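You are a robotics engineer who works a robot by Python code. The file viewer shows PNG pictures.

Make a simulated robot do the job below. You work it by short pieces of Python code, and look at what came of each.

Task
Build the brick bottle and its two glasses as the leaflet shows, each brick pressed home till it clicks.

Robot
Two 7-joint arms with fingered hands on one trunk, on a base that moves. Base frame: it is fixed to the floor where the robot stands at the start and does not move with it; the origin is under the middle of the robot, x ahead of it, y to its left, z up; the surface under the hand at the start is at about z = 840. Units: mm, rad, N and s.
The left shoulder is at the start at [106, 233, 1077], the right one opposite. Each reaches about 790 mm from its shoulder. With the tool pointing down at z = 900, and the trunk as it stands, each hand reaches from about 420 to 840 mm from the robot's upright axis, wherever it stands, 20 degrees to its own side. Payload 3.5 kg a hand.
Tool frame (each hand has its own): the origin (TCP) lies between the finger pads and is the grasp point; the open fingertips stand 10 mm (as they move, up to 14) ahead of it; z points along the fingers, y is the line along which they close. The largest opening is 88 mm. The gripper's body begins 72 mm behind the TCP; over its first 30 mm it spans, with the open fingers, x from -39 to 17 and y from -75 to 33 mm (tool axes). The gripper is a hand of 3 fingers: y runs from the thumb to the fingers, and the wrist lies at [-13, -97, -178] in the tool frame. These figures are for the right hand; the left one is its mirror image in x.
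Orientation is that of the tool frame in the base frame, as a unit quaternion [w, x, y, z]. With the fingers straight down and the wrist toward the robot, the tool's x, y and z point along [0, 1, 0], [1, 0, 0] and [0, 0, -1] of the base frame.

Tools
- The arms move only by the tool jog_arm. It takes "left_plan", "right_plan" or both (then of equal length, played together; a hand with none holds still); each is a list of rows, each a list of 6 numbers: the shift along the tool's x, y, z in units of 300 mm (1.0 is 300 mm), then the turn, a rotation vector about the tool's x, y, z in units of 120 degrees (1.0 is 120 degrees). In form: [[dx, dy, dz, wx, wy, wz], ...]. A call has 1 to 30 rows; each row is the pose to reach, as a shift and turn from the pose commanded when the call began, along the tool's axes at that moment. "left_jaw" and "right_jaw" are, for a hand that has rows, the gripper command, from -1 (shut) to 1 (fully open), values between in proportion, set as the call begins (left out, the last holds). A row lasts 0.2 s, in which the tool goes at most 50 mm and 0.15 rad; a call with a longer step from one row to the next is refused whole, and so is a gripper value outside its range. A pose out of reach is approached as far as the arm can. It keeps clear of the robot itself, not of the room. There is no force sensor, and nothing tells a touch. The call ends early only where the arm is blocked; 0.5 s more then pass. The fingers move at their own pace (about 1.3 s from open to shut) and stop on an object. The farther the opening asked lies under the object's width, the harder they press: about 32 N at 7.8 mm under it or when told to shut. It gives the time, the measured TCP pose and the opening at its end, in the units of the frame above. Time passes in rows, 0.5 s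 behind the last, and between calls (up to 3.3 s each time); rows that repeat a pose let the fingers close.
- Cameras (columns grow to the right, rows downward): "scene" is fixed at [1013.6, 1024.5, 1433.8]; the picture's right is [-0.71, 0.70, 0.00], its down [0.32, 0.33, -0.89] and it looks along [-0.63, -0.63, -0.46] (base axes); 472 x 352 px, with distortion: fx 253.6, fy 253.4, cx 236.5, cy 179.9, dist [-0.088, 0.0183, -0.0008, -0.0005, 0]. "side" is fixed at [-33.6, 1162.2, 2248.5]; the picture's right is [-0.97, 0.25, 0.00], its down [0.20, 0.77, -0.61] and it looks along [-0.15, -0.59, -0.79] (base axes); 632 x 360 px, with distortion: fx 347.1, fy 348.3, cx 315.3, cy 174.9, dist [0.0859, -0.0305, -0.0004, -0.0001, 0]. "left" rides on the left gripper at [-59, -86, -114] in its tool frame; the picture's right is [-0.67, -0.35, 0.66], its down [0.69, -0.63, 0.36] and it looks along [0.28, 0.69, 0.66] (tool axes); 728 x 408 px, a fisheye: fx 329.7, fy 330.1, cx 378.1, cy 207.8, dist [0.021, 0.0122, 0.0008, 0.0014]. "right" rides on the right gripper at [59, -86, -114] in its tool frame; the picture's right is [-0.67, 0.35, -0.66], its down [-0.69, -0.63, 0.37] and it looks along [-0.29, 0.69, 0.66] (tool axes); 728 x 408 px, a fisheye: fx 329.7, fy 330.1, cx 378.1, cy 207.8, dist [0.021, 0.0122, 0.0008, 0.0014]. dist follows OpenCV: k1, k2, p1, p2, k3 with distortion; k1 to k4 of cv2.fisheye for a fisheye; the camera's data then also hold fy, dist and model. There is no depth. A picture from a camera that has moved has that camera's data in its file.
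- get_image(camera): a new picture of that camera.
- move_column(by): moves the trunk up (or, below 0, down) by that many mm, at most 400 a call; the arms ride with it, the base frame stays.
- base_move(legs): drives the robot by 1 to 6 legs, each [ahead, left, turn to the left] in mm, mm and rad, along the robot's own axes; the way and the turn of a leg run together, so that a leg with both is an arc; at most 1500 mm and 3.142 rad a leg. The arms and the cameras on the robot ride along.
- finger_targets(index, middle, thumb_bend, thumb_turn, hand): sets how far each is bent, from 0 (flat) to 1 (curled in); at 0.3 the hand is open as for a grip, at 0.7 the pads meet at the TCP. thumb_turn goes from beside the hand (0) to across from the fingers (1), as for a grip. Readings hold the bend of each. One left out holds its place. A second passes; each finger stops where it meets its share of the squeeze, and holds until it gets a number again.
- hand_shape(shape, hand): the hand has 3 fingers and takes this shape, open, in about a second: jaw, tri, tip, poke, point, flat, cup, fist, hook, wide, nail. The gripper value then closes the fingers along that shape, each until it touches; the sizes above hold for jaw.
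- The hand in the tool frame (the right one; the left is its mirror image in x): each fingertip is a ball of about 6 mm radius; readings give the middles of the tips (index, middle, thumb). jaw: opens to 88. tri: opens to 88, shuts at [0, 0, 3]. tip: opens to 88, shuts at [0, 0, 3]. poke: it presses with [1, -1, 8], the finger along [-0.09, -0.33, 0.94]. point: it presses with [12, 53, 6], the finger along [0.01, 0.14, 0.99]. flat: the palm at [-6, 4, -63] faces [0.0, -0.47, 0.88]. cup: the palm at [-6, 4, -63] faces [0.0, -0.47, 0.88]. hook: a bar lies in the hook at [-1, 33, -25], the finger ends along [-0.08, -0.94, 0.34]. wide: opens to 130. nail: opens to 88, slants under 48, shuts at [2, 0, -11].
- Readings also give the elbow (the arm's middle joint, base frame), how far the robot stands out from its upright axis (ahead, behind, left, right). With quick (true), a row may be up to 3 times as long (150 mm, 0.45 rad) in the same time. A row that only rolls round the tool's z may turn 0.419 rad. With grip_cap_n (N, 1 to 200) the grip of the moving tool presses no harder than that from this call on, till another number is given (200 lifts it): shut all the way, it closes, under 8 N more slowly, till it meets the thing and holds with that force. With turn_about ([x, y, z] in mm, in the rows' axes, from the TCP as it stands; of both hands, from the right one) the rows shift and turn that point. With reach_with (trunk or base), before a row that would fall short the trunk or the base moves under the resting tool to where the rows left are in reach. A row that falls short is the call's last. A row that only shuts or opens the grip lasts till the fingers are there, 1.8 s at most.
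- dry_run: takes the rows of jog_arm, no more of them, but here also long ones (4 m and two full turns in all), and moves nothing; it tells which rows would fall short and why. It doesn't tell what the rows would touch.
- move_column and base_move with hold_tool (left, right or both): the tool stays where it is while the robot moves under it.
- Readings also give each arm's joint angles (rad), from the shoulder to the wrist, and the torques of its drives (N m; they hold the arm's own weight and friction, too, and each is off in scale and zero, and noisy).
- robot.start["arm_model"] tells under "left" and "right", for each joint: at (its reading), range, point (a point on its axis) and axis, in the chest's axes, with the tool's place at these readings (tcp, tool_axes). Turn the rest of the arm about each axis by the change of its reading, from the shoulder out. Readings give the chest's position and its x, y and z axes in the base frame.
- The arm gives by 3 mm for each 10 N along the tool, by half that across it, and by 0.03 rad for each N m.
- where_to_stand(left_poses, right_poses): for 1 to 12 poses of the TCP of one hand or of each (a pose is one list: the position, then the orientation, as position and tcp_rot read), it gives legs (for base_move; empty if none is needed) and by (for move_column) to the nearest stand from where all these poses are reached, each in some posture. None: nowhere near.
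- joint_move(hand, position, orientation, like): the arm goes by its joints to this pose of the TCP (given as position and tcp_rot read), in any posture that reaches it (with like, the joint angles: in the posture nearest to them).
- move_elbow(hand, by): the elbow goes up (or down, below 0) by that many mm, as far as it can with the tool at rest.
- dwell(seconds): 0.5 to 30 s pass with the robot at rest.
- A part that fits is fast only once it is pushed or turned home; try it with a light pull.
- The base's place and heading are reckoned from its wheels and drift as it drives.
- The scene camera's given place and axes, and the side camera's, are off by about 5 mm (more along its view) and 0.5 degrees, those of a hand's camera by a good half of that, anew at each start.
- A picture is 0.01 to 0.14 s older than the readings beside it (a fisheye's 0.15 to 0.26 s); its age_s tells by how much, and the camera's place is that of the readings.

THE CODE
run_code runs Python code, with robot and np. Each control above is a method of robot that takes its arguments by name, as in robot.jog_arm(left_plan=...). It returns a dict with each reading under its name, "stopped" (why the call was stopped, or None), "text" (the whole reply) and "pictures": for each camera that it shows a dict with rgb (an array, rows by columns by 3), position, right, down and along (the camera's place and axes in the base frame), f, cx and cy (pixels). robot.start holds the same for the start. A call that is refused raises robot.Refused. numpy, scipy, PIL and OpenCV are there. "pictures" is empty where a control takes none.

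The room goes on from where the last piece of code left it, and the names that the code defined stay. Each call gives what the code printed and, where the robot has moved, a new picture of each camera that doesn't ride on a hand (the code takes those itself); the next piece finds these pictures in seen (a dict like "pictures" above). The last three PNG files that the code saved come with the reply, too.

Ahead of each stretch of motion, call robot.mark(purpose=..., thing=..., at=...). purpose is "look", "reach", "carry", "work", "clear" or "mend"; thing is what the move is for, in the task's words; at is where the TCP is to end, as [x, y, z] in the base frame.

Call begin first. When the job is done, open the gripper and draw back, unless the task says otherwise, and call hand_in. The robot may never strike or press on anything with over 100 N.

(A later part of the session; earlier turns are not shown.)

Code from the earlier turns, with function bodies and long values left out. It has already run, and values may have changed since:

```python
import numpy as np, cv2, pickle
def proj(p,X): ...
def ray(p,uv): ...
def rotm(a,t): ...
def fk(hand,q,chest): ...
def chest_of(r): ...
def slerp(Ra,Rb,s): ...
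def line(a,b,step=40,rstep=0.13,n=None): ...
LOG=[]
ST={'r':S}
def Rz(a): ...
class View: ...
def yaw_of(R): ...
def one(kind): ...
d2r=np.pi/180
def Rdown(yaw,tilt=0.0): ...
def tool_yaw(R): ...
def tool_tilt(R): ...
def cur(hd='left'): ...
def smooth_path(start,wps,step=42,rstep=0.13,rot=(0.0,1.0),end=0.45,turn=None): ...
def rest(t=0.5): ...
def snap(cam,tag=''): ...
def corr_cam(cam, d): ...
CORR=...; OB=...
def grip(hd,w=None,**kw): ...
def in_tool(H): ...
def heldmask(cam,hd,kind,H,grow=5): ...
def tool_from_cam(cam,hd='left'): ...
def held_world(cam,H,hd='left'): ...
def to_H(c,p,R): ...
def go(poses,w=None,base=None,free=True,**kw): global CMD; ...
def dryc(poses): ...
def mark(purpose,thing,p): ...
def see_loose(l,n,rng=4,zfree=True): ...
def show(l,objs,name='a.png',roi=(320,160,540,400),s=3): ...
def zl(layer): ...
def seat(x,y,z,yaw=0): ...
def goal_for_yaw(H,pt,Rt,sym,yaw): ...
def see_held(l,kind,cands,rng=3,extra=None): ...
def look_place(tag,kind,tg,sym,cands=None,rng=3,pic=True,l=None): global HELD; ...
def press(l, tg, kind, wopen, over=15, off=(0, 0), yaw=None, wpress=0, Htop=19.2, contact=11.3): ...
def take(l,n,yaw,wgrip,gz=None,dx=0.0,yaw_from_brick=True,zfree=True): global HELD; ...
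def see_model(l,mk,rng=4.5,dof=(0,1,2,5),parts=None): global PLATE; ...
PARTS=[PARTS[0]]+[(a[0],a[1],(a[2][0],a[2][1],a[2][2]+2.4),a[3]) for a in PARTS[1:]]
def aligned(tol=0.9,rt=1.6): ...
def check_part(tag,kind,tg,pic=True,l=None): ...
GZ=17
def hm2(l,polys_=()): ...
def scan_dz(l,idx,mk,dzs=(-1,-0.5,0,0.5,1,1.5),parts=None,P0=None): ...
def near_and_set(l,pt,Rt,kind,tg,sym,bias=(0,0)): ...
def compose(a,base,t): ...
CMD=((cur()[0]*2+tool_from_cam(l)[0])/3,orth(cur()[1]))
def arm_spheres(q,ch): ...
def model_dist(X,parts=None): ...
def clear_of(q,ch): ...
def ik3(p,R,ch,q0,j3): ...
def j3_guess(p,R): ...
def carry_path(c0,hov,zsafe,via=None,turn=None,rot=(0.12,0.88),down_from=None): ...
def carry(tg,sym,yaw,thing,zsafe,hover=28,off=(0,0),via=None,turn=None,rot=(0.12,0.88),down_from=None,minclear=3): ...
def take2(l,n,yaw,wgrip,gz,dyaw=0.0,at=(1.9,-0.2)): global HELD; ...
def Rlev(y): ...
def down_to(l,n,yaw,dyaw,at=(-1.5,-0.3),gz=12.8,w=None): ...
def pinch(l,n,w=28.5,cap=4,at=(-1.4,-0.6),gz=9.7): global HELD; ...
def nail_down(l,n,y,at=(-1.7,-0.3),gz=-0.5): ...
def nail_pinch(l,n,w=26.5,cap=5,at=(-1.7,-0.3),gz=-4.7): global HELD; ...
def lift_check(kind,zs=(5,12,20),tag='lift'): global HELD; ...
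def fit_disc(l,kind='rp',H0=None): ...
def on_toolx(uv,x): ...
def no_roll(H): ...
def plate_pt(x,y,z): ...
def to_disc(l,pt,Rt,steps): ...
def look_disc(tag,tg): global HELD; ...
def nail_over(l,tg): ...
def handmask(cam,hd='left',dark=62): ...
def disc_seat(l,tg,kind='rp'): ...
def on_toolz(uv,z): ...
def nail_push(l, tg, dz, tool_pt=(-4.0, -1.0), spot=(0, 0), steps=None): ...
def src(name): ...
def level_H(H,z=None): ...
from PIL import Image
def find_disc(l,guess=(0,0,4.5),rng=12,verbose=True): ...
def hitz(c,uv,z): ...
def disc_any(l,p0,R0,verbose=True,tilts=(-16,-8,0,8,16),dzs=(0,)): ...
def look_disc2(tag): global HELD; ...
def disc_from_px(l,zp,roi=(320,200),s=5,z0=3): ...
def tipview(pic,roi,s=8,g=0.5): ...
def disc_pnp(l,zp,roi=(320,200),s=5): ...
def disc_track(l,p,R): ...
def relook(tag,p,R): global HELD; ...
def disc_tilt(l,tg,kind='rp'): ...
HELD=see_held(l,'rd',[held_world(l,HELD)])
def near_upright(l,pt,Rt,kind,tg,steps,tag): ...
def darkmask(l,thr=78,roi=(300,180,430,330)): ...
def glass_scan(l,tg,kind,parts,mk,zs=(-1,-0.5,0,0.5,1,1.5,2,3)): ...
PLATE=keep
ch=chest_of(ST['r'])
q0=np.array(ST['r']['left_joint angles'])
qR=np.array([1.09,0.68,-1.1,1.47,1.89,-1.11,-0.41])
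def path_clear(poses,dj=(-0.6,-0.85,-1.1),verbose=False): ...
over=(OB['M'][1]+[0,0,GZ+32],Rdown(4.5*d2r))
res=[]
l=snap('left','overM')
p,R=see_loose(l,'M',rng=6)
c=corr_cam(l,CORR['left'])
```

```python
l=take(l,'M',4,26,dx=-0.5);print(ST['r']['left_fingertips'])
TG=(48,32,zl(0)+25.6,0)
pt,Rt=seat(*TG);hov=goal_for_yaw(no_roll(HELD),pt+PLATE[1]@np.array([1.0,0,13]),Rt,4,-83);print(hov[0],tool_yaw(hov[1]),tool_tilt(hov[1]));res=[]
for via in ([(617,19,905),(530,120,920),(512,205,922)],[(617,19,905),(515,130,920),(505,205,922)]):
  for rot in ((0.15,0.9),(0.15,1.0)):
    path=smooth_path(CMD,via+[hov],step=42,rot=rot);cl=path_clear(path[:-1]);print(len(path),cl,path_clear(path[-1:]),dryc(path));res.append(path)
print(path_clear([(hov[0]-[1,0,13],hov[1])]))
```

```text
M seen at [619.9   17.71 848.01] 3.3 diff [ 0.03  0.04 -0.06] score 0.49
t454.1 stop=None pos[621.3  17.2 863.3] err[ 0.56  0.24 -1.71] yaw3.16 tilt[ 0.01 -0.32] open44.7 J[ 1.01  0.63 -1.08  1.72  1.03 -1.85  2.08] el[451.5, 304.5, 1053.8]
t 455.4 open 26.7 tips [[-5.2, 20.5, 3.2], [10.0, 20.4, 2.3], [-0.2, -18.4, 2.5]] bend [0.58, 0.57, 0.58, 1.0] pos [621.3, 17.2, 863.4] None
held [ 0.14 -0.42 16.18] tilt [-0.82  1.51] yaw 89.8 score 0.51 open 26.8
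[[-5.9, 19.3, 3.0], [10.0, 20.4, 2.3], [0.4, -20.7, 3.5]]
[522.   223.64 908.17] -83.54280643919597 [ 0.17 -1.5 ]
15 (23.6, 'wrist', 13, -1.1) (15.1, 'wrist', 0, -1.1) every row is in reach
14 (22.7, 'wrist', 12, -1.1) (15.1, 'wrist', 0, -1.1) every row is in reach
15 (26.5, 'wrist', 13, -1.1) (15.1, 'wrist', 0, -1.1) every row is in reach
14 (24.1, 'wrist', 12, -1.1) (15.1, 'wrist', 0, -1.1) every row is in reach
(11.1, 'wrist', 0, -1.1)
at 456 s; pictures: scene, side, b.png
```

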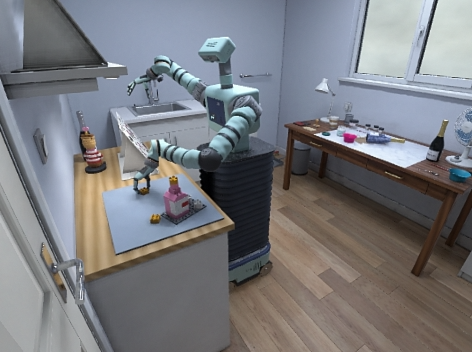

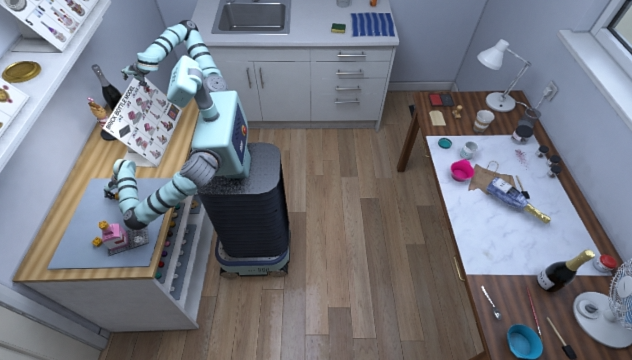

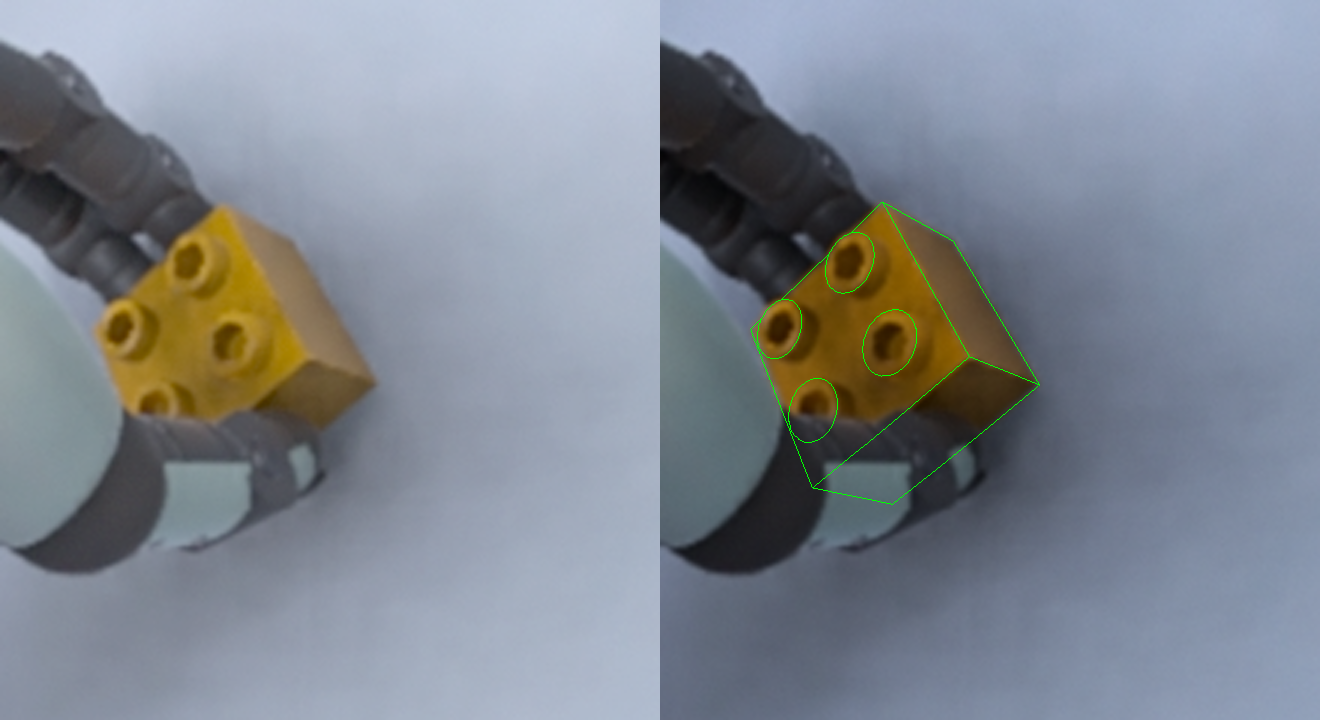

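```python
mark('carry','gold brick',hov[0]-[0,0,13]);go(res[0]);rest()
l,pt,Rt=look_place('hov','22',TG,4)
```

```text
t460.2 stop=None pos[521.7 223.6 907.2] err[-0.3  -0.04 -0.97] yaw-83.46 tilt[ 0.08 -1.49] open26.4 J[ 0.65  1.56 -0.9   2.04  2.16 -0.81 -0.65] el[333.9, 520.0, 1185.4]
model [568.69 262.16 846.67] -173.31 tilt [0. 0.] moved [ 1.56  1.07 -0.07] score 0.57
held [-0.01 -0.68 16.48] tilt [-0.15  0.8 ] yaw 89.7 score 0.43 open 27.9
MIS (plate axes) [ 3.68  2.06 12.38] rot [ 0.78 -0.    0.26]
at 461 s; pictures: scene, side, a.png
```

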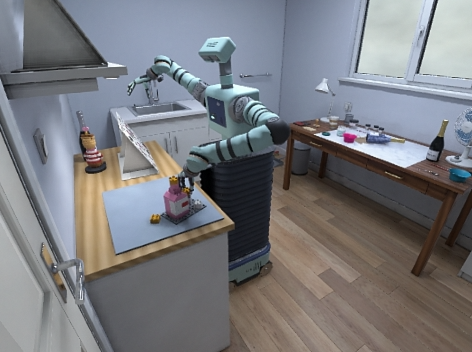

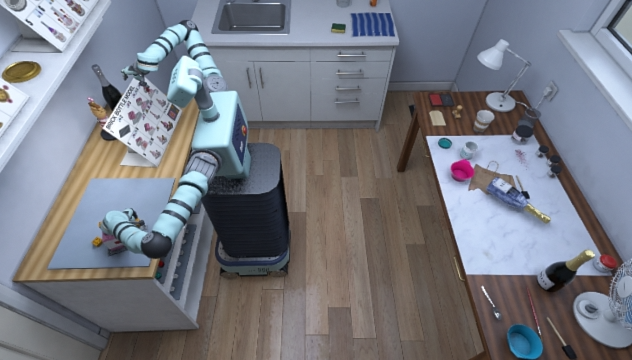

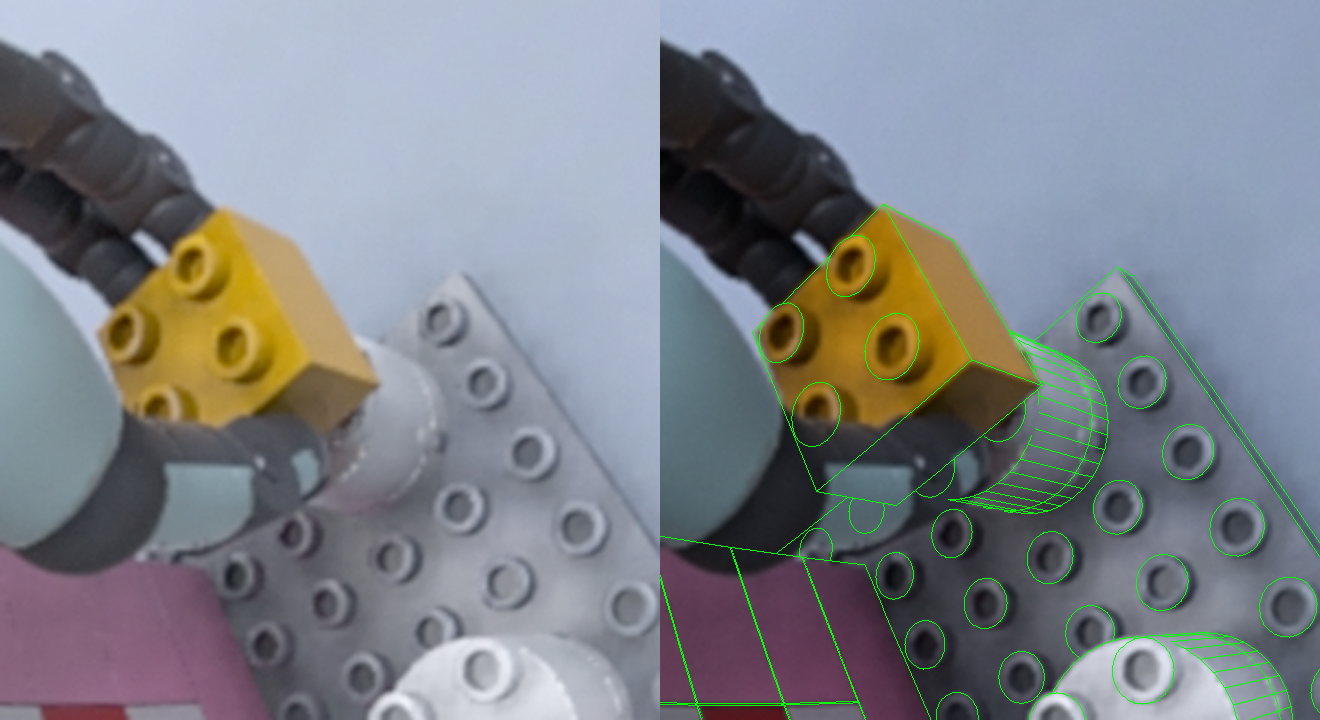

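```python
l,pt,Rt=near_and_set(l,pt,Rt,'22',TG,4);print(aligned(rt=2.5))
```

```text
t461.6 stop=None pos[524.6 225.5 902.2] err[ 0.27  1.53 -0.  ] yaw-83.92 tilt[-0.18 -0.93] open26.9 J[ 0.65  1.54 -0.91  2.02  2.15 -0.82 -0.66] el[336.4, 519.6, 1182.0]
model [568.   262.39 846.44] -173.27 tilt [0. 0.] moved [-0.68  0.24 -0.23] score 0.57
held [-0.07 -0.17 16.93] tilt [0.02 0.71] yaw 89.9 score 0.46 open 28.0
MIS (plate axes) [0.65 0.47 5.9 ] rot [ 0.28 -0.12 -0.47]
t463.4 stop=None pos[524.8 226.7 898.6] err[0.66 1.67 1.08] yaw-83.35 tilt[ 0.26 -0.56] open27.9 J[ 0.65  1.54 -0.91  2.02  2.13 -0.81 -0.65] el[336.4, 519.6, 1182.0]
F [ 0.2  -0.04 -0.14]
model [569.03 262.84 846.56] -173.18 tilt [0. 0.] moved [1.02 0.45 0.13] score 0.56
held [-0.02  0.   16.54] tilt [-0.56  0.82] yaw 89.7 score 0.44 open 27.5
MIS (plate axes) [-0.78 -0.12  3.73] rot [-0.21  0.79  0.22]
True
at 464 s; pictures: scene, side, a.png
```

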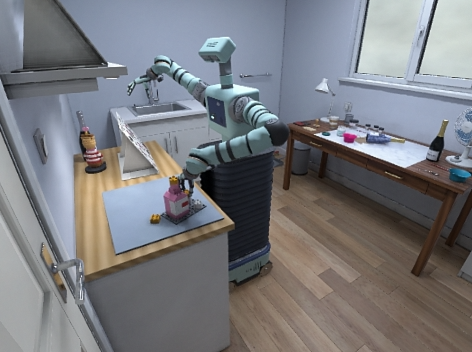

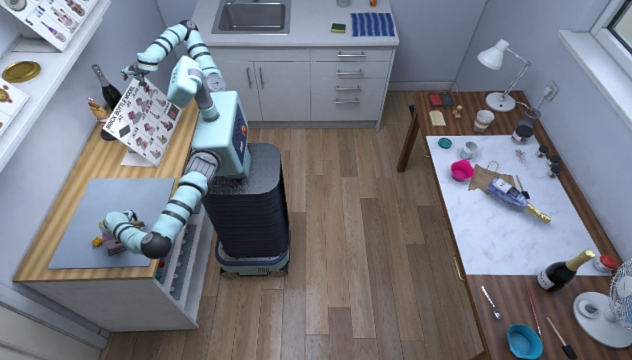

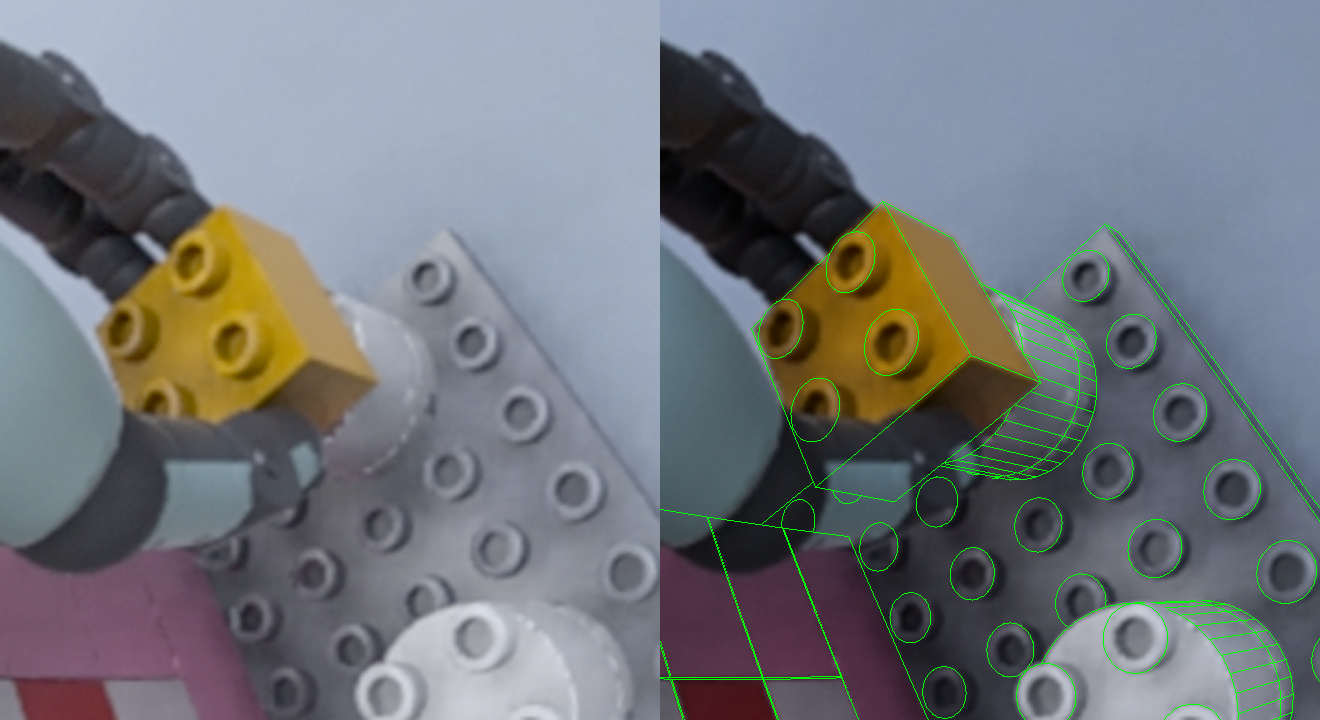

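```python
d=PLATE[1]@np.array([0.8,0.1,0])
go([(CMD[0]+d,CMD[1]),(CMD[0]+d+[0,0,-1.2],CMD[1])],free=False);rest()
l,pt,Rt=look_place('set2','22',TG,4,cands=(3,3.8))
if aligned(rt=2.5) and np.abs(ST['mis'][0][:2]).max()<0.8:
    mark('work','gold brick',CMD[0]+[0,0,10])
    press(l,TG,'22',42,over=16,wpress=0);rest()
    l=check_part('pressed','22',TG,pic=False)
    show(l,[(PARTS+[('gold2','22',TG[:3],0.0)],*PLATE)],'a.png',roi=(340,200,480,345),s=5)
```

```text
t464.8 stop=None pos[524.7 225.3 897.9] err[ 0.14 -0.49  0.82] yaw-83.35 tilt[ 0.26 -0.56] open27.9 J[ 0.65  1.54 -0.92  2.02  2.13 -0.81 -0.64] el[337.5, 519.1, 1180.3]
model [568.68 261.31 847.6 ] -173.27 tilt [0. 0.] moved [-0.35 -1.53  1.04] score 0.56
held [ 0.01  0.08 16.24] tilt [-0.29  0.5 ] yaw 89.9 score 0.46 open 28.0
MIS (plate axes) [-0.7   0.49  2.61] rot [0.21 0.5  0.04]
t466.5 stop=None pos[523.3 224.7 918.2] err[-0.07  1.77 -2.15] yaw-83.35 tilt[ 0.01 -0.11] open40.2 J[ 0.68  1.58 -0.9   2.05  2.16 -0.85 -0.6 ] el[335.4, 517.8, 1194.7]
t470.2 stop=None pos[522.4 224.2 907.5] err[-0.97  1.27 10.15] yaw-83.35 tilt[0.34 0.02] open0.3 J[ 0.67  1.55 -0.91  2.04  2.12 -0.83 -0.6 ] el[337.3, 518.1, 1184.8]
F [ 1.28  4.04 25.31] tips [[-5.9, -3.3, 2.9], [9.5, -3.0, 0.8], [0.8, 0.3, 1.2]]
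model [568.05 261.65 846.4 ] -173.48 tilt [0. 0.] moved [-0.64  0.34 -1.2 ] score 0.65
SEAT z 0.03 with tilt 0.33 [ 0.56 -0.05] scores [0.84, 0.74, 0.86, 1.03, 1.15, 1.24]
at 471 s; pictures: scene, side, a.png
```

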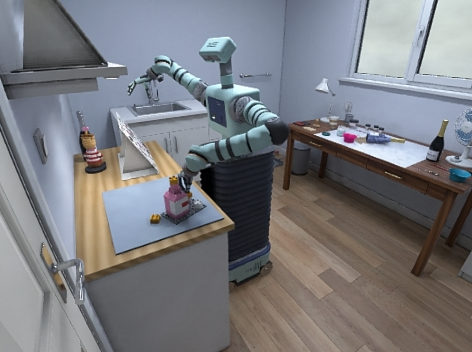

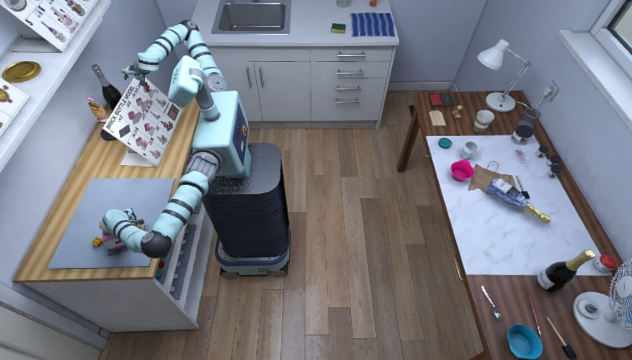

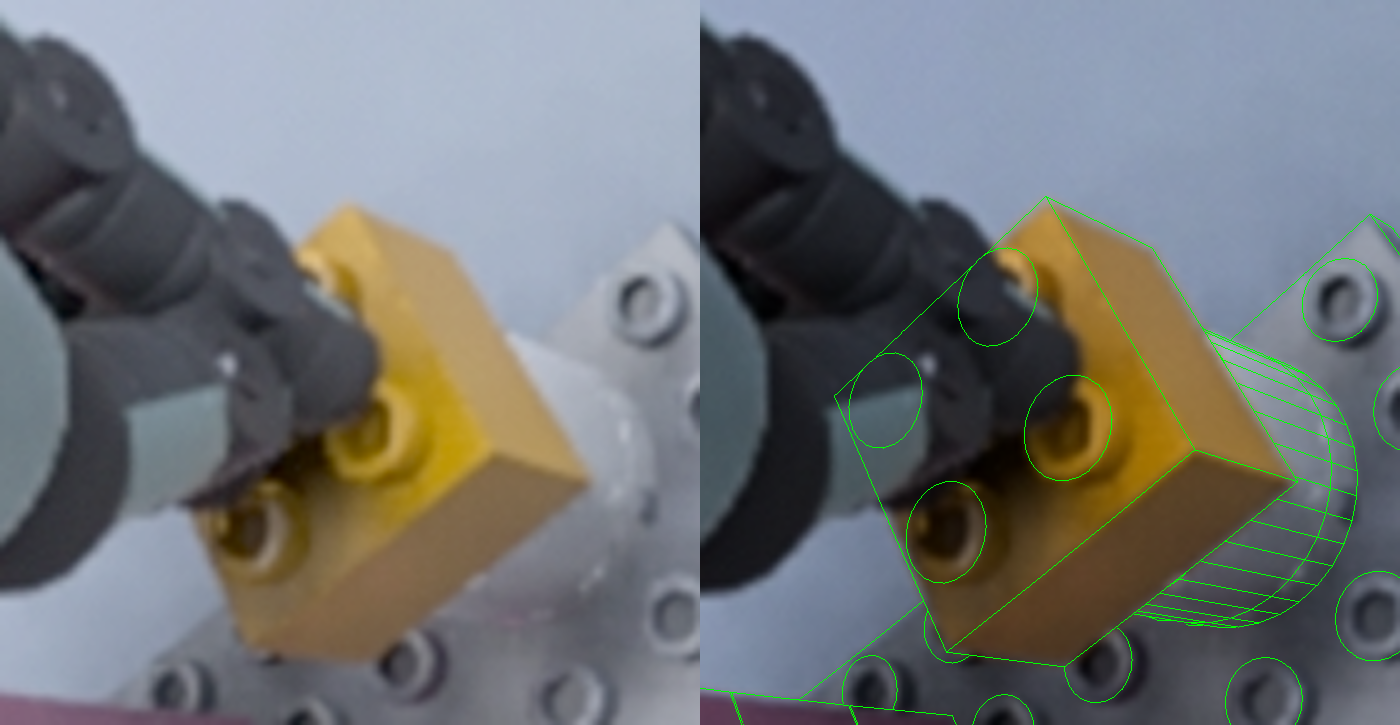

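```python
PARTS.append(('gold2','22',TG[:3],0.0))
ch=chest_of(ST['r']);print(ch, [ (j['range']) for j in robot.start['arm_model']['left']['joints']] if 'joints' in robot.start['arm_model']['left'] else robot.start['arm_model']['left'].keys())
print('N on plate',PLATE[1].T@(OB['N'][1]-PLATE[0]))
for pic in [p_ for cn,p_ in LOG if cn=='left' and p_['tag'] in('overM','gripM','overU','downU','overS','overT3')]:
    uv=proj(corr_cam(pic,CORR['left']),OB['N'][1]+[0,0,10])
    if 15<uv[0]<713 and 12<uv[1]<398 and handmask(pic)[int(uv[1]),int(uv[0])]>0: print(pic['tag'],uv.round(0),end=' ');see_loose(pic,'N',rng=6,zfree=False)
seeds={49:[0.7,0.64,-0.62,1.6,1.09,-2.34,2.5],-131:[0.9,1.2,-0.9,1.0,2.4,-0.9,-1.3],-41:[0.7,1.2,-0.9,1.6,1.4,-0.9,0.4],139:[0.9,1.2,-0.9,1.0,2.4,-0.9,-2.6]}
for y in seeds:
  for j3 in (-0.3,-0.6,-0.9,-1.2,-1.5):
    q,e=ik3(OB['N'][1]+[0,0,GZ],Rdown(y*d2r),ch,np.array(seeds[y]),j3);P_,R_,pts,ax=fk('left',q,ch);print(y,j3,q.round(2),round(e,3),clear_of(q,ch),np.round(pts[3]))
```

```text
(array([  79.4,   35.6, 1187.9]), array([[ 0.97,  0.23,  0.09],
       [-0.23,  0.97, -0.02],
       [-0.1 ,  0.  ,  1.  ]])) dict_keys(['at', 'range', 'point', 'axis', 'slides', 'tcp', 'tool_axes'])
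N on plate [-117.53   29.37    0.89]
overT3 [349. 173.] N seen at [688.79 247.99 847.28] 49.0 diff [0.65 2.18 0.  ] score 0.41
overU [238. 338.] N seen at [685.49 241.41 847.28] 61.4 diff [-2.66 -4.4   0.  ] score 1.04
overS [400. 117.] N seen at [694.81 250.73 847.28] 51.0 diff [6.67 4.92 0.  ] score 1.26
overM [235. 347.] N seen at [688.78 246.95 847.28] 49.4 diff [0.63 1.13 0.  ] score 0.43
49 -0.3 [ 0.64  0.55 -0.3   1.53  0.83 -2.23  2.15] 0.0 (-11.138082850896296, 'forearm') [384. 341. 980.]
49 -0.6 [ 0.74  0.77 -0.6   1.54  1.08 -2.16  2.36] 0.0 (-14.081063526956086, 'forearm') [ 407.  379. 1027.]
49 -0.9 [ 0.89  0.92 -0.9   1.54  1.23 -2.02  2.47] 0.0 (-6.5606883928972195, 'forearm') [ 427.  396. 1076.]
49 -1.2 [ 1.07  1.01 -1.2   1.55  1.32 -1.86  2.54] 0.0 (-5.362102552127972, 'palm') [ 443.  397. 1121.]
49 -1.5 [ 1.26  1.04 -1.5   1.55  1.39 -1.69  2.58] 0.0 (-5.361033882095491, 'palm') [ 456.  389. 1161.]
-131 -0.3 [ 1.21  0.58 -0.3   0.19  2.01 -2.3  -1.47] 0.017 (15.994252703022731, 'fingers') [ 479.  281. 1118.]
-131 -0.6 [ 1.24  0.6  -0.6   0.15  2.27 -2.25 -1.52] 0.018 (15.766335728313699, 'fingers') [ 481.  276. 1122.]
-131 -0.9 [ 1.26  0.6  -0.9   0.12  2.54 -2.22 -1.55] 0.019 (15.497307728929748, 'fingers') [ 481.  271. 1121.]
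-131 -1.2 [ 1.25  0.68 -1.2   0.26  2.8  -2.13 -1.54] 0.018 (15.634286377040581, 'fingers') [ 478.  292. 1119.]
-131 -1.5 [ 1.29  0.67 -1.5   0.24  3.06 -2.09 -1.6 ] 0.017 (15.894643993609755, 'fingers') [ 479.  288. 1121.]
-41 -0.3 [ 0.52  0.9  -0.3   1.49  1.46 -1.24  0.11] 0.0 (-31.932242067135224, 'camera') [ 362.  437. 1026.]
-41 -0.6 [ 0.63  1.09 -0.6   1.5   1.54 -1.    0.13] 0.0 (-31.93149394472679, 'camera') [ 375.  460. 1074.]
-41 -0.9 [ 0.78  1.21 -0.9   1.51  1.62 -0.8   0.12] 0.0 (-31.93046271560935, 'camera') [ 388.  466. 1116.]
-41 -1.2 [ 0.97  1.28 -1.2   1.51  1.68 -0.63  0.11] 0.0 (-31.867387923768312, 'camera') [ 400.  464. 1151.]
-41 -1.5 [ 1.16  1.3  -1.5   1.52  1.76 -0.48  0.06] 0.0 (-31.884343368586315, 'camera') [ 412.  455. 1181.]
139 -0.3 [ 1.29  0.36 -0.3   0.19  2.42 -3.75 -1.56] 0.002 (3.2699978917410846, 'fingers') [ 478.  211. 1118.]
139 -0.6 [ 1.3   0.39 -0.6   0.19  1.59 -2.51 -2.67] 0.001 (3.3047549576816238, 'fingers') [ 478.  211. 1118.]
139 -0.9 [ 1.32  0.41 -0.9   0.19  1.86 -2.47 -2.68] 0.001 (3.320164673294798, 'fingers') [ 478.  211. 1118.]
139 -1.2 [ 1.34  0.42 -1.2   0.19  2.13 -2.42 -2.7 ] 0.001 (3.3341893912433704, 'fingers') [ 478.  211. 1118.]
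139 -1.5 [ 1.37  0.43 -1.5   0.2   2.38 -2.36 -2.73] 0.001 (3.3414256245295633, 'fingers') [ 478.  211. 1118.]
at 471 s; pictures: none, as the robot has not moved
```

```python
OB['N']=(OB['N'][0],np.array([688.7,247.2,847.3]),Rz(49.2*d2r))
def Rlean(y,roll,pitch=0): return Rdown(y*d2r)@rotm([0,1,0],roll*d2r)@rotm([1,0,0],pitch*d2r)
for roll in (0,8,12,16,20):
    Rg=Rlean(-130.8,roll);pg=OB['N'][1]+[0,0,GZ];w=pg+Rg@np.array([13,-97,-178.])
    print('roll',roll,'wrist',w.round(),dryc([(pg+[0,0,190],Rg),(pg+[0,0,40],Rg),(pg,Rg)]))
    for j3 in (-0.3,-0.6,-0.9,-1.3):
        q,e=ik3(pg,Rg,ch,np.array(seeds[-131]),j3);S_=arm_spheres(q,ch);d=model_dist(np.array([s[0] for s in S_]))-np.array([s[1] for s in S_]);cl={}
        for dd,s in zip(d,S_): cl[s[2]]=min(cl.get(s[2],1e9),round(float(dd)))
        print('   ',j3,q.round(2),round(e,3),cl)
print(robot.start['arm_model']['left']['range']);print(ST['r']['text'][-900:])
```

```text
roll 0 wrist [ 762.  312. 1042.] left hand would fall short: row 1 (row 1: joint 5 at its end (1 is at the shoulder); short by 19.0 mm and 0.07 rad; another posture of the arm reaches the last pose; with reach_with the robot looks for a place from which the rows are in reach)
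    -0.3 [ 1.21  0.59 -0.3   0.19  2.02 -2.29 -1.47] 0.018 {'elbow': 31, 'forearm': 18, 'wrist': 66, 'palm': 51, 'body': 21, 'camera': 55, 'fingers': 15, 'thumb': 63}
    -0.6 [ 1.25  0.59 -0.6   0.13  2.27 -2.25 -1.53] 0.02 {'elbow': 37, 'forearm': 23, 'wrist': 66, 'palm': 50, 'body': 21, 'camera': 55, 'fingers': 15, 'thumb': 62}
    -0.9 [ 1.21  0.66 -0.9   0.28  2.56 -2.19 -1.49] 0.021 {'elbow': 43, 'forearm': 26, 'wrist': 65, 'palm': 50, 'body': 20, 'camera': 55, 'fingers': 15, 'thumb': 62}
    -1.3 [ 1.26  0.69 -1.3   0.27  2.89 -2.11 -1.56] 0.02 {'elbow': 52, 'forearm': 33, 'wrist': 66, 'palm': 50, 'body': 21, 'camera': 55, 'fingers': 15, 'thumb': 63}
roll 8 wrist [ 743.  328. 1042.] every row is in reach
    -0.3 [ 1.02  0.67 -0.3   0.55  2.17 -2.26 -1.4 ] 0.0 {'elbow': 38, 'forearm': 21, 'wrist': 59, 'palm': 47, 'body': 17, 'camera': 55, 'fingers': 12, 'thumb': 64}
    -0.6 [ 1.06  0.74 -0.6   0.55  2.38 -2.12 -1.48] 0.0 {'elbow': 51, 'forearm': 31, 'wrist': 59, 'palm': 47, 'body': 17, 'camera': 55, 'fingers': 12, 'thumb': 64}
    -0.9 [ 1.11  0.8  -0.9   0.55  2.58 -2.01 -1.56] 0.0 {'elbow': 63, 'forearm': 38, 'wrist': 59, 'palm': 47, 'body': 18, 'camera': 55, 'fingers': 12, 'thumb': 64}
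    -1.3 [ 1.21  0.85 -1.3   0.56  2.86 -1.87 -1.68] 0.0 {'elbow': 77, 'forearm': 47, 'wrist': 59, 'palm': 47, 'body': 17, 'camera': 55, 'fingers': 12, 'thumb': 64}
roll 12 wrist [ 734.  337. 1041.] every row is in reach
    -0.3 [ 0.95  0.71 -0.3   0.66  2.2  -2.19 -1.43] 0.0 {'elbow': 50, 'forearm': 27, 'wrist': 53, 'palm': 42, 'body': 13, 'camera': 54, 'fingers': 9, 'thumb': 63}
    -0.6 [ 1.    0.8  -0.6   0.67  2.39 -2.04 -1.52] 0.0 {'elbow': 64, 'forearm': 37, 'wrist': 53, 'palm': 42, 'body': 13, 'camera': 54, 'fingers': 9, 'thumb': 63}
    -0.9 [ 1.06  0.86 -0.9   0.67  2.59 -1.91 -1.61] 0.0 {'elbow': 77, 'forearm': 45, 'wrist': 53, 'palm': 42, 'body': 13, 'camera': 54, 'fingers': 9, 'thumb': 63}
    -1.3 [ 1.18  0.92 -1.3   0.68  2.85 -1.76 -1.75] 0.0 {'elbow': 90, 'forearm': 52, 'wrist': 53, 'palm': 42, 'body': 13, 'camera': 54, 'fingers': 9, 'thumb': 63}
roll 16 wrist [ 724.  345. 1039.] every row is in reach
    -0.3 [ 0.9   0.74 -0.3   0.75  2.23 -2.12 -1.48] 0.0 {'elbow': 62, 'forearm': 34, 'wrist': 47, 'palm': 37, 'body': 9, 'camera': 54, 'fingers': 5, 'thumb': 60}
    -0.6 [ 0.95  0.84 -0.6   0.76  2.41 -1.95 -1.57] 0.0 {'elbow': 77, 'forearm': 43, 'wrist': 47, 'palm': 37, 'body': 9, 'camera': 54, 'fingers': 5, 'thumb': 60}
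    -0.9 [ 1.02  0.91 -0.9   0.76  2.6  -1.81 -1.68] 0.0 {'elbow': 90, 'forearm': 50, 'wrist': 47, 'palm': 37, 'body': 9, 'camera': 54, 'fingers': 5, 'thumb': 60}
    -1.3 [ 1.15  0.97 -1.3   0.77  2.86 -1.67 -1.82] 0.0 {'elbow': 102, 'forearm': 57, 'wrist': 47, 'palm': 37, 'body': 9, 'camera': 54, 'fingers': 6, 'thumb': 60}
roll 20 wrist [ 715.  352. 1036.] every row is in reach
    -0.3 [ 0.85  0.77 -0.3   0.83  2.25 -2.05 -1.54] 0.0 {'elbow': 75, 'forearm': 40, 'wrist': 41, 'palm': 32, 'body': 5, 'camera': 54, 'fingers': 2, 'thumb': 57}
    -0.6 [ 0.9   0.88 -0.6   0.83  2.42 -1.87 -1.64] 0.0 {'elbow': 90, 'forearm': 49, 'wrist': 41, 'palm': 32, 'body': 5, 'camera': 54, 'fingers': 2, 'thumb': 57}
    -0.9 [ 0.98  0.96 -0.9   0.83  2.61 -1.73 -1.75] 0.0 {'elbow': 102, 'forearm': 55, 'wrist': 41, 'palm': 32, 'body': 5, 'camera': 54, 'fingers': 2, 'thumb': 57}
    -1.3 [ 1.13  1.02 -1.3   0.84  2.87 -1.58 -1.9 ] 0.0 {'elbow': 113, 'forearm': 60, 'wrist': 41, 'palm': 32, 'body': 5, 'camera': 54, 'fingers': 2, 'thumb': 57}
[[-1.15192, 2.96706], [-0.40143, 2.56563], [-2.56563, 2.56563], [0.03491, 2.51327], [-2.86234, 2.86234], [-2.86234, 2.86234], [-3.00197, 3.00197]]
rtips: [[-5.1, -3.0, 3.0], [8.3, -3.0, 0.7], [1.0, 0.2, 1.3]]
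left_joint angles: [0.672, 1.548, -0.908, 2.033, 2.121, -0.834, -0.6]
left_joint torques: [-0.18, 4.76, -2.05, 0.11, -0.76, -1.06, -0.03]
left_elbow: [337.3, 518.1, 1184.8]
right_position: [419.6, -320.4, 1221.9]
right_tcp_rot: [0.156, 0.859, 0.487, -0.034]
right_opening: 87.8
right_shape: jaw
right_bend: [0.3, 0.3, 0.3, 0.97]
right_fingertips: [[5.2, 49.4, 2.0], [-8.6, 50.1, 3.1], [0.3, -50.2, 1.0]]
right_joint angles: [2.128, 1.511, -1.41, 2.347, -2.578, 2.157, -2.47]
right_joint torques: [8.52, -0.48, 3.96, -2.99, -0.43, -0.13, 0.14]
right_elbow: [150.3, -461.5, 1353.4]
trunk travel left (down, up): [-264.0, 191.0]
robot x, y, heading: [82.1, 34.1, -0.234]
stands out: [469.0, 253.0, 597.0, 538.0]
chest position: [79.4, 35.6, 1187.9]
chest axes: [[0.9681, -0.2308, -0.0971], [0.232, 0.9727, 0.0006], [0.0943, -0.0231, 0.9953]]
at 471 s; pictures: scene, side
```

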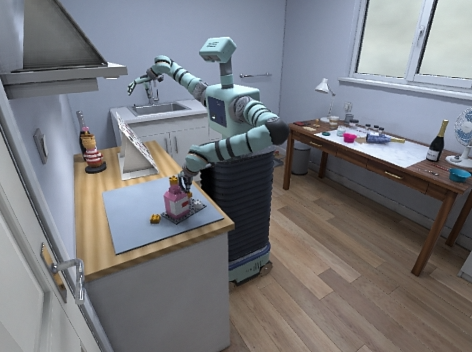

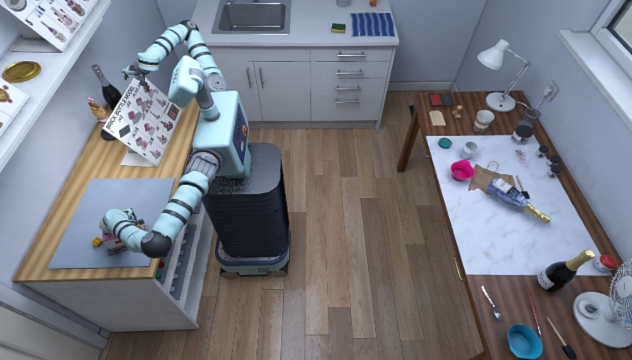

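```python
sc=seen['scene'];sd=seen['side']
a=np.array(ray(sd,np.array([[107.,1.],[2.,128.]])));n=np.cross(a[0],a[1]);o=np.array(sd['position'])
for uv in ((121,67),(118,76),(60,78)):
    d=np.array(ray(sc,np.array([uv],float)))[0];t=((o-sc['position'])@n)/(d@n);print('shelf',(sc['position']+t*d).round())
def tips_clear(poses):
    X=np.array([p+R@np.array(o) for p,R in poses for o in ([2,18,2],[0,-18,2],[0,0,2])]);return float((model_dist(X,[a for a in PARTS if a[2][0]<20])-22).min())
def dense(c0,path):
    out=[];a=c0
    for b in path: out+=[(0.5*(a[0]+b[0]),slerp(a[1],b[1],0.5)),b];a=b
    return out
Rg=Rlean(-130.8,8);over=(OB['N'][1]+[0,0,GZ+36],Rg)
lift=line(CMD,(np.array([*CMD[0][:2],cur()[0][2]+9]),CMD[1]),n=2);res=[]
for via in ([(520,222,1000),(560,200,1040),(660,205,1040),(700,240,1000),(694,246,940)],[(520,220,985),(555,185,1020),(665,185,1020),(700,240,985),(694,246,940)],[(518,222,1010),(560,225,1055),(665,235,1055),(700,246,1010),(693,247,940)]):
  for rot in ((0.3,0.8),(0.45,0.85)):
    path=smooth_path(lift[-1],via+[over],step=42,rot=rot);dn=dense(lift[-1],path);cl=path_clear(dn[1:],dj=(-0.4,-0.8,-1.2));print(len(path),rot,cl,round(tips_clear(dn),1),dryc(lift+path));res.append(path)
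```

```text
shelf [ 959.  887. 1428.]
shelf [ 969.  906. 1425.]
shelf [1110. 1540. 1467.]
12 (0.3, 0.8) (11.6, 'fingers', 22, -1.2) 15.1 every row is in reach
13 (0.45, 0.85) (11.6, 'fingers', 24, -1.2) 16.3 every row is in reach
12 (0.3, 0.8) (11.6, 'fingers', 22, -1.2) 21.7 every row is in reach
13 (0.45, 0.85) (11.6, 'fingers', 24, -1.2) 21.7 every row is in reach
13 (0.3, 0.8) (11.6, 'fingers', 24, -1.2) 18.1 every row is in reach
14 (0.45, 0.85) (11.6, 'fingers', 26, -1.2) 17.3 every row is in reach
at 471 s; pictures: scene, side
```

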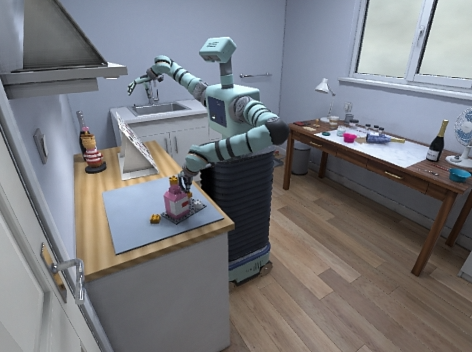

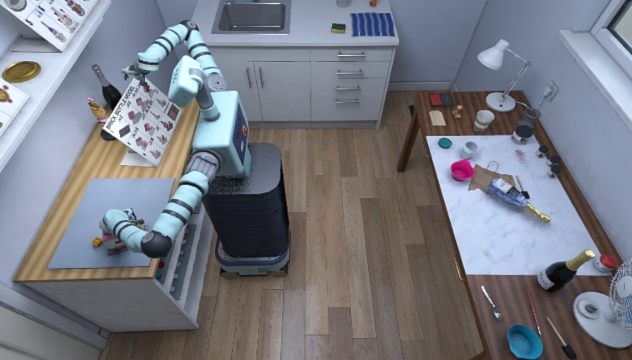

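```python
path=res[2];path_clear(path,dj=(-0.8,),verbose=True)
mark('reach','gold brick',OB['N'][1]+[0,0,GZ])
go(lift,free=False,quiet=True);go(path,w=46);r=rest()
print('actual clear',clear_of(np.array(r['left_joint angles']),chest_of(r)))
l=snap('left','overN');p,R=see_loose(l,'N',rng=6);c=corr_cam(l,CORR['left']);print(in_tool(to_H(c,p,R)));OB['N']=(OB['N'][0],p,R)
show(l,[(OB['N'][0],p,R)],'a.png',roi=(300,150,520,400),s=3)
Image.fromarray(l['rgb']).resize((1456,816),Image.LANCZOS).save('c.png')
```

```text
0 [521. 223. 945.] -83 (29.594701141807832, 'body') 0.0 [ 0.67  1.58 -0.8   2.05  2.19 -0.94 -0.53]
1 [526. 215. 985.] -83 (49.31491665798232, 'thumb') 0.0 [ 0.78  1.61 -0.8   2.07  2.27 -1.01 -0.45]
2 [ 549.  194. 1011.] -83 (38.10443034842618, 'thumb') 0.0 [ 0.9   1.52 -0.8   1.99  2.28 -1.14 -0.34]
3 [ 576.  187. 1018.] -90 (27.905970249185984, 'thumb') 0.0 [ 0.97  1.41 -0.8   1.84  2.36 -1.3  -0.44]
4 [ 605.  185. 1020.] -97 (30.64655737413137, 'thumb') 0.0 [ 1.02  1.31 -0.8   1.67  2.44 -1.46 -0.56]
5 [ 633.  186. 1019.] -105 (36.6306445097443, 'thumb') 0.0 [ 1.08  1.21 -0.8   1.48  2.51 -1.62 -0.69]
6 [ 660.  194. 1015.] -112 (54.007498803627584, 'thumb') 0.0 [ 1.13  1.11 -0.8   1.27  2.58 -1.8  -0.82]
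7 [ 681.  210. 1004.] -119 (71.57609669151006, 'thumb') 0.0 [ 1.17  1.03 -0.8   1.05  2.64 -1.97 -0.97]
8 [693. 230. 988.] -126 (57.34419237704549, 'fingers') 0.0 [ 1.2   0.96 -0.8   0.85  2.68 -2.14 -1.12]
9 [697. 243. 959.] -131 (42.54720001522071, 'fingers') 0.0 [ 1.19  0.9  -0.8   0.72  2.67 -2.2  -1.26]
10 [691. 247. 919.] -131 (15.553506172558947, 'fingers') 0.0 [ 1.12  0.88 -0.8   0.7   2.6  -2.12 -1.37]
11 [689. 247. 900.] -131 (11.67822271664285, 'fingers') 0.0 [ 1.1   0.86 -0.8   0.69  2.57 -2.08 -1.41]
t474.6 stop=None pos[688.4 245.8 902.7] err[-0.3 -1.4  2.4] yaw-130.94 tilt[ 6.17 -5.35] open45.0 J[ 1.06  0.9  -0.75  0.79  2.56 -2.08 -1.36] el[456.3, 373.6, 1112.3]
actual clear (10.637112501896112, 'fingers')
N seen at [684.08 243.76 846.84] 48.4 diff [-4.62 -3.44 -0.46] score 0.38
(array([-8.25,  3.16, 55.82]), array([8.15, 0.1 ]), -89.17405524702164)
at 475 s; pictures: scene, side, a.png, c.png
```

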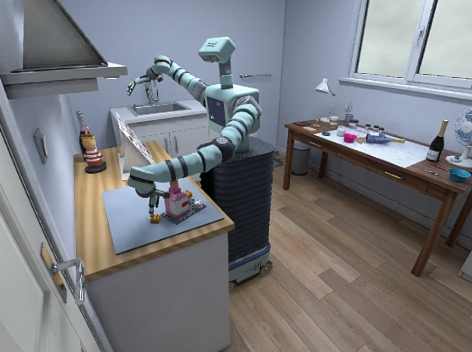

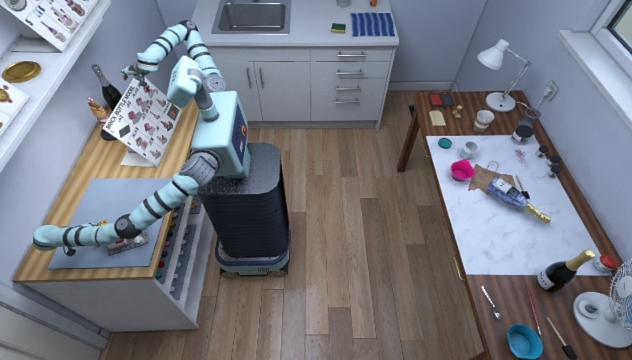

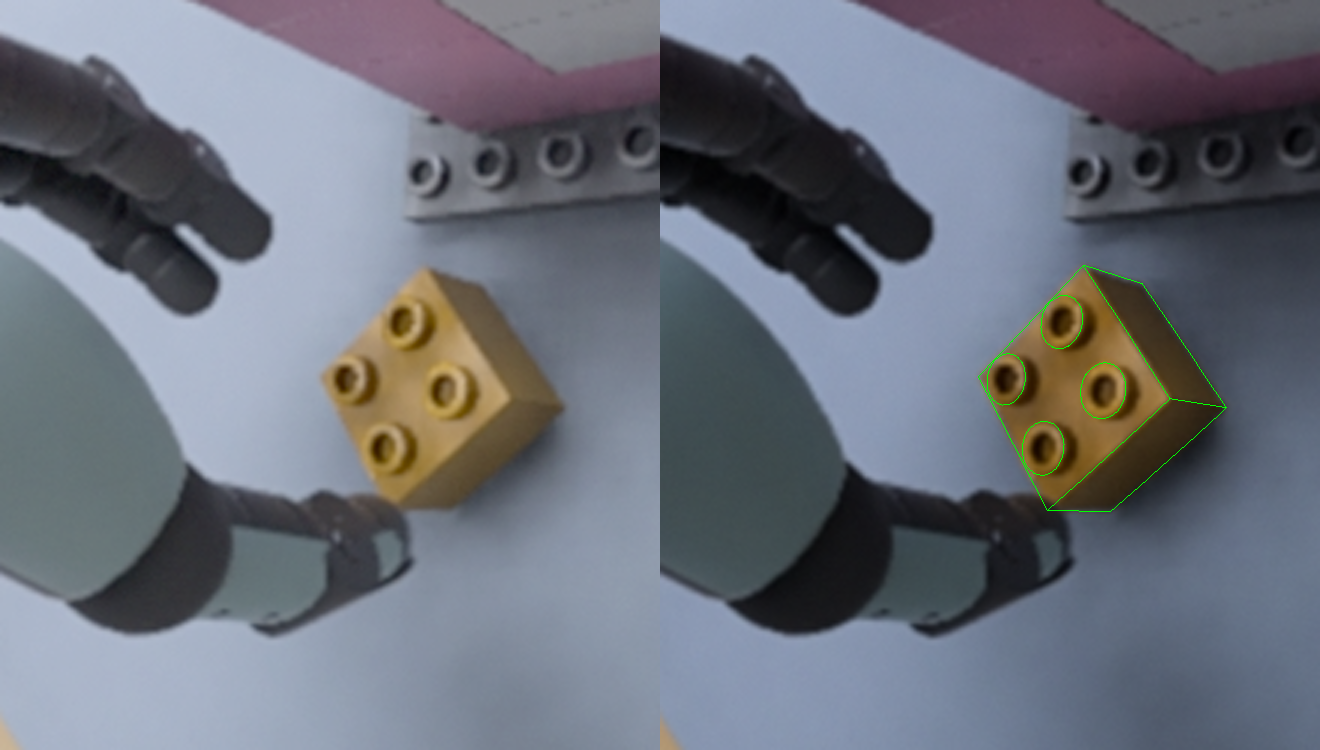

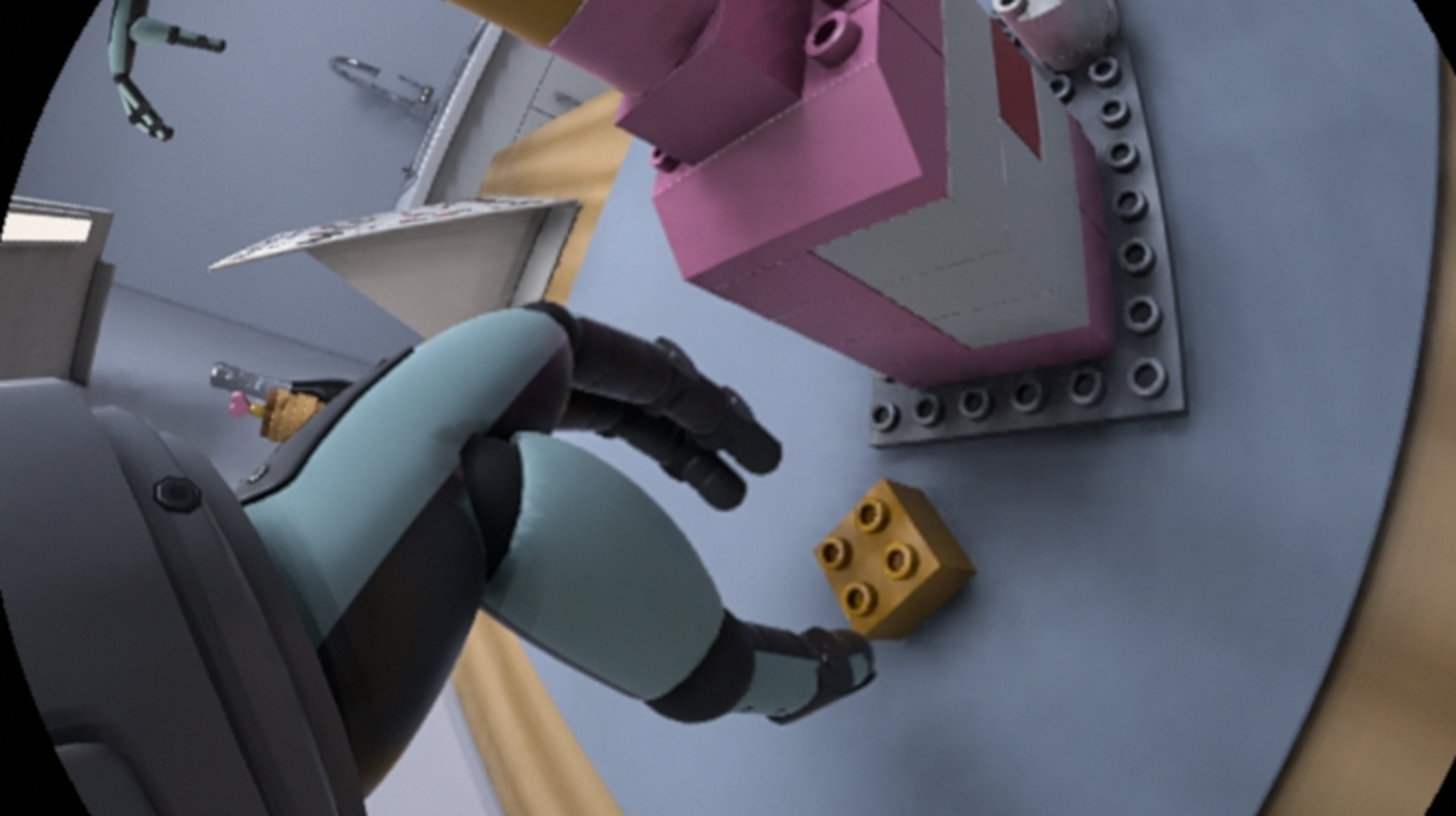

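```python
see_model(l,hm2(l),rng=6)
base=tool_from_cam(l);Rg=Rlean(yaw_of(R)-180,8);tgt=(p+[0,0,GZ-0.5]-Rg@np.array([0.9,-0.8,0]),Rg)
path=smooth_path(base,[tgt],step=20,end=0.4);cl=path_clear(path,dj=(-0.55,-0.8));print(cl,PLATE[1].T@(p-PLATE[0]))
if cl[0]>6:
    go(path,base=base);r=grip('left',w=26);r=rest()
    l=snap('left','gripN');HELD=see_held(l,'22',[(p,R)]);show(l,[(one('22'),*held_world(l,HELD))],'b.png');ST['last']=('N',OB.pop('N'))
    see_model(l,heldmask(l,'left','22',HELD,5)*hm2(l))
```

```text
model [565.9  262.37 847.25] -173.35 tilt [0. 0.] moved [-2.15  0.72  0.85] score 0.63
(9.7, 'fingers', 2, -0.8) [-115.23   32.16   -0.41]
t476.3 stop=None pos[684.7 245.9 860. ] err[ 1.82  2.15 -3.21] yaw-131.82 tilt[ 5.88 -5.43] open45.0 J[ 1.03  0.83 -0.74  0.7   2.49 -2.04 -1.48] el[458.4, 358.9, 1093.1]
t 477.8 open 24.8 tips [[-4.3, 18.7, 2.9], [10.6, 19.4, 3.4], [0.3, -20.2, 2.4]] bend [0.58, 0.58, 0.57, 1.0] pos [684.8, 245.7, 860.3] None
held [-0.57 -1.06 15.06] tilt [7.35 1.01] yaw -91.1 score 0.49 open 29.4
model [565.91 262.85 847.4 ] -173.53 tilt [0. 0.] moved [0.01 0.48 0.15] score 0.59
at 478 s; pictures: scene, side, b.png
```

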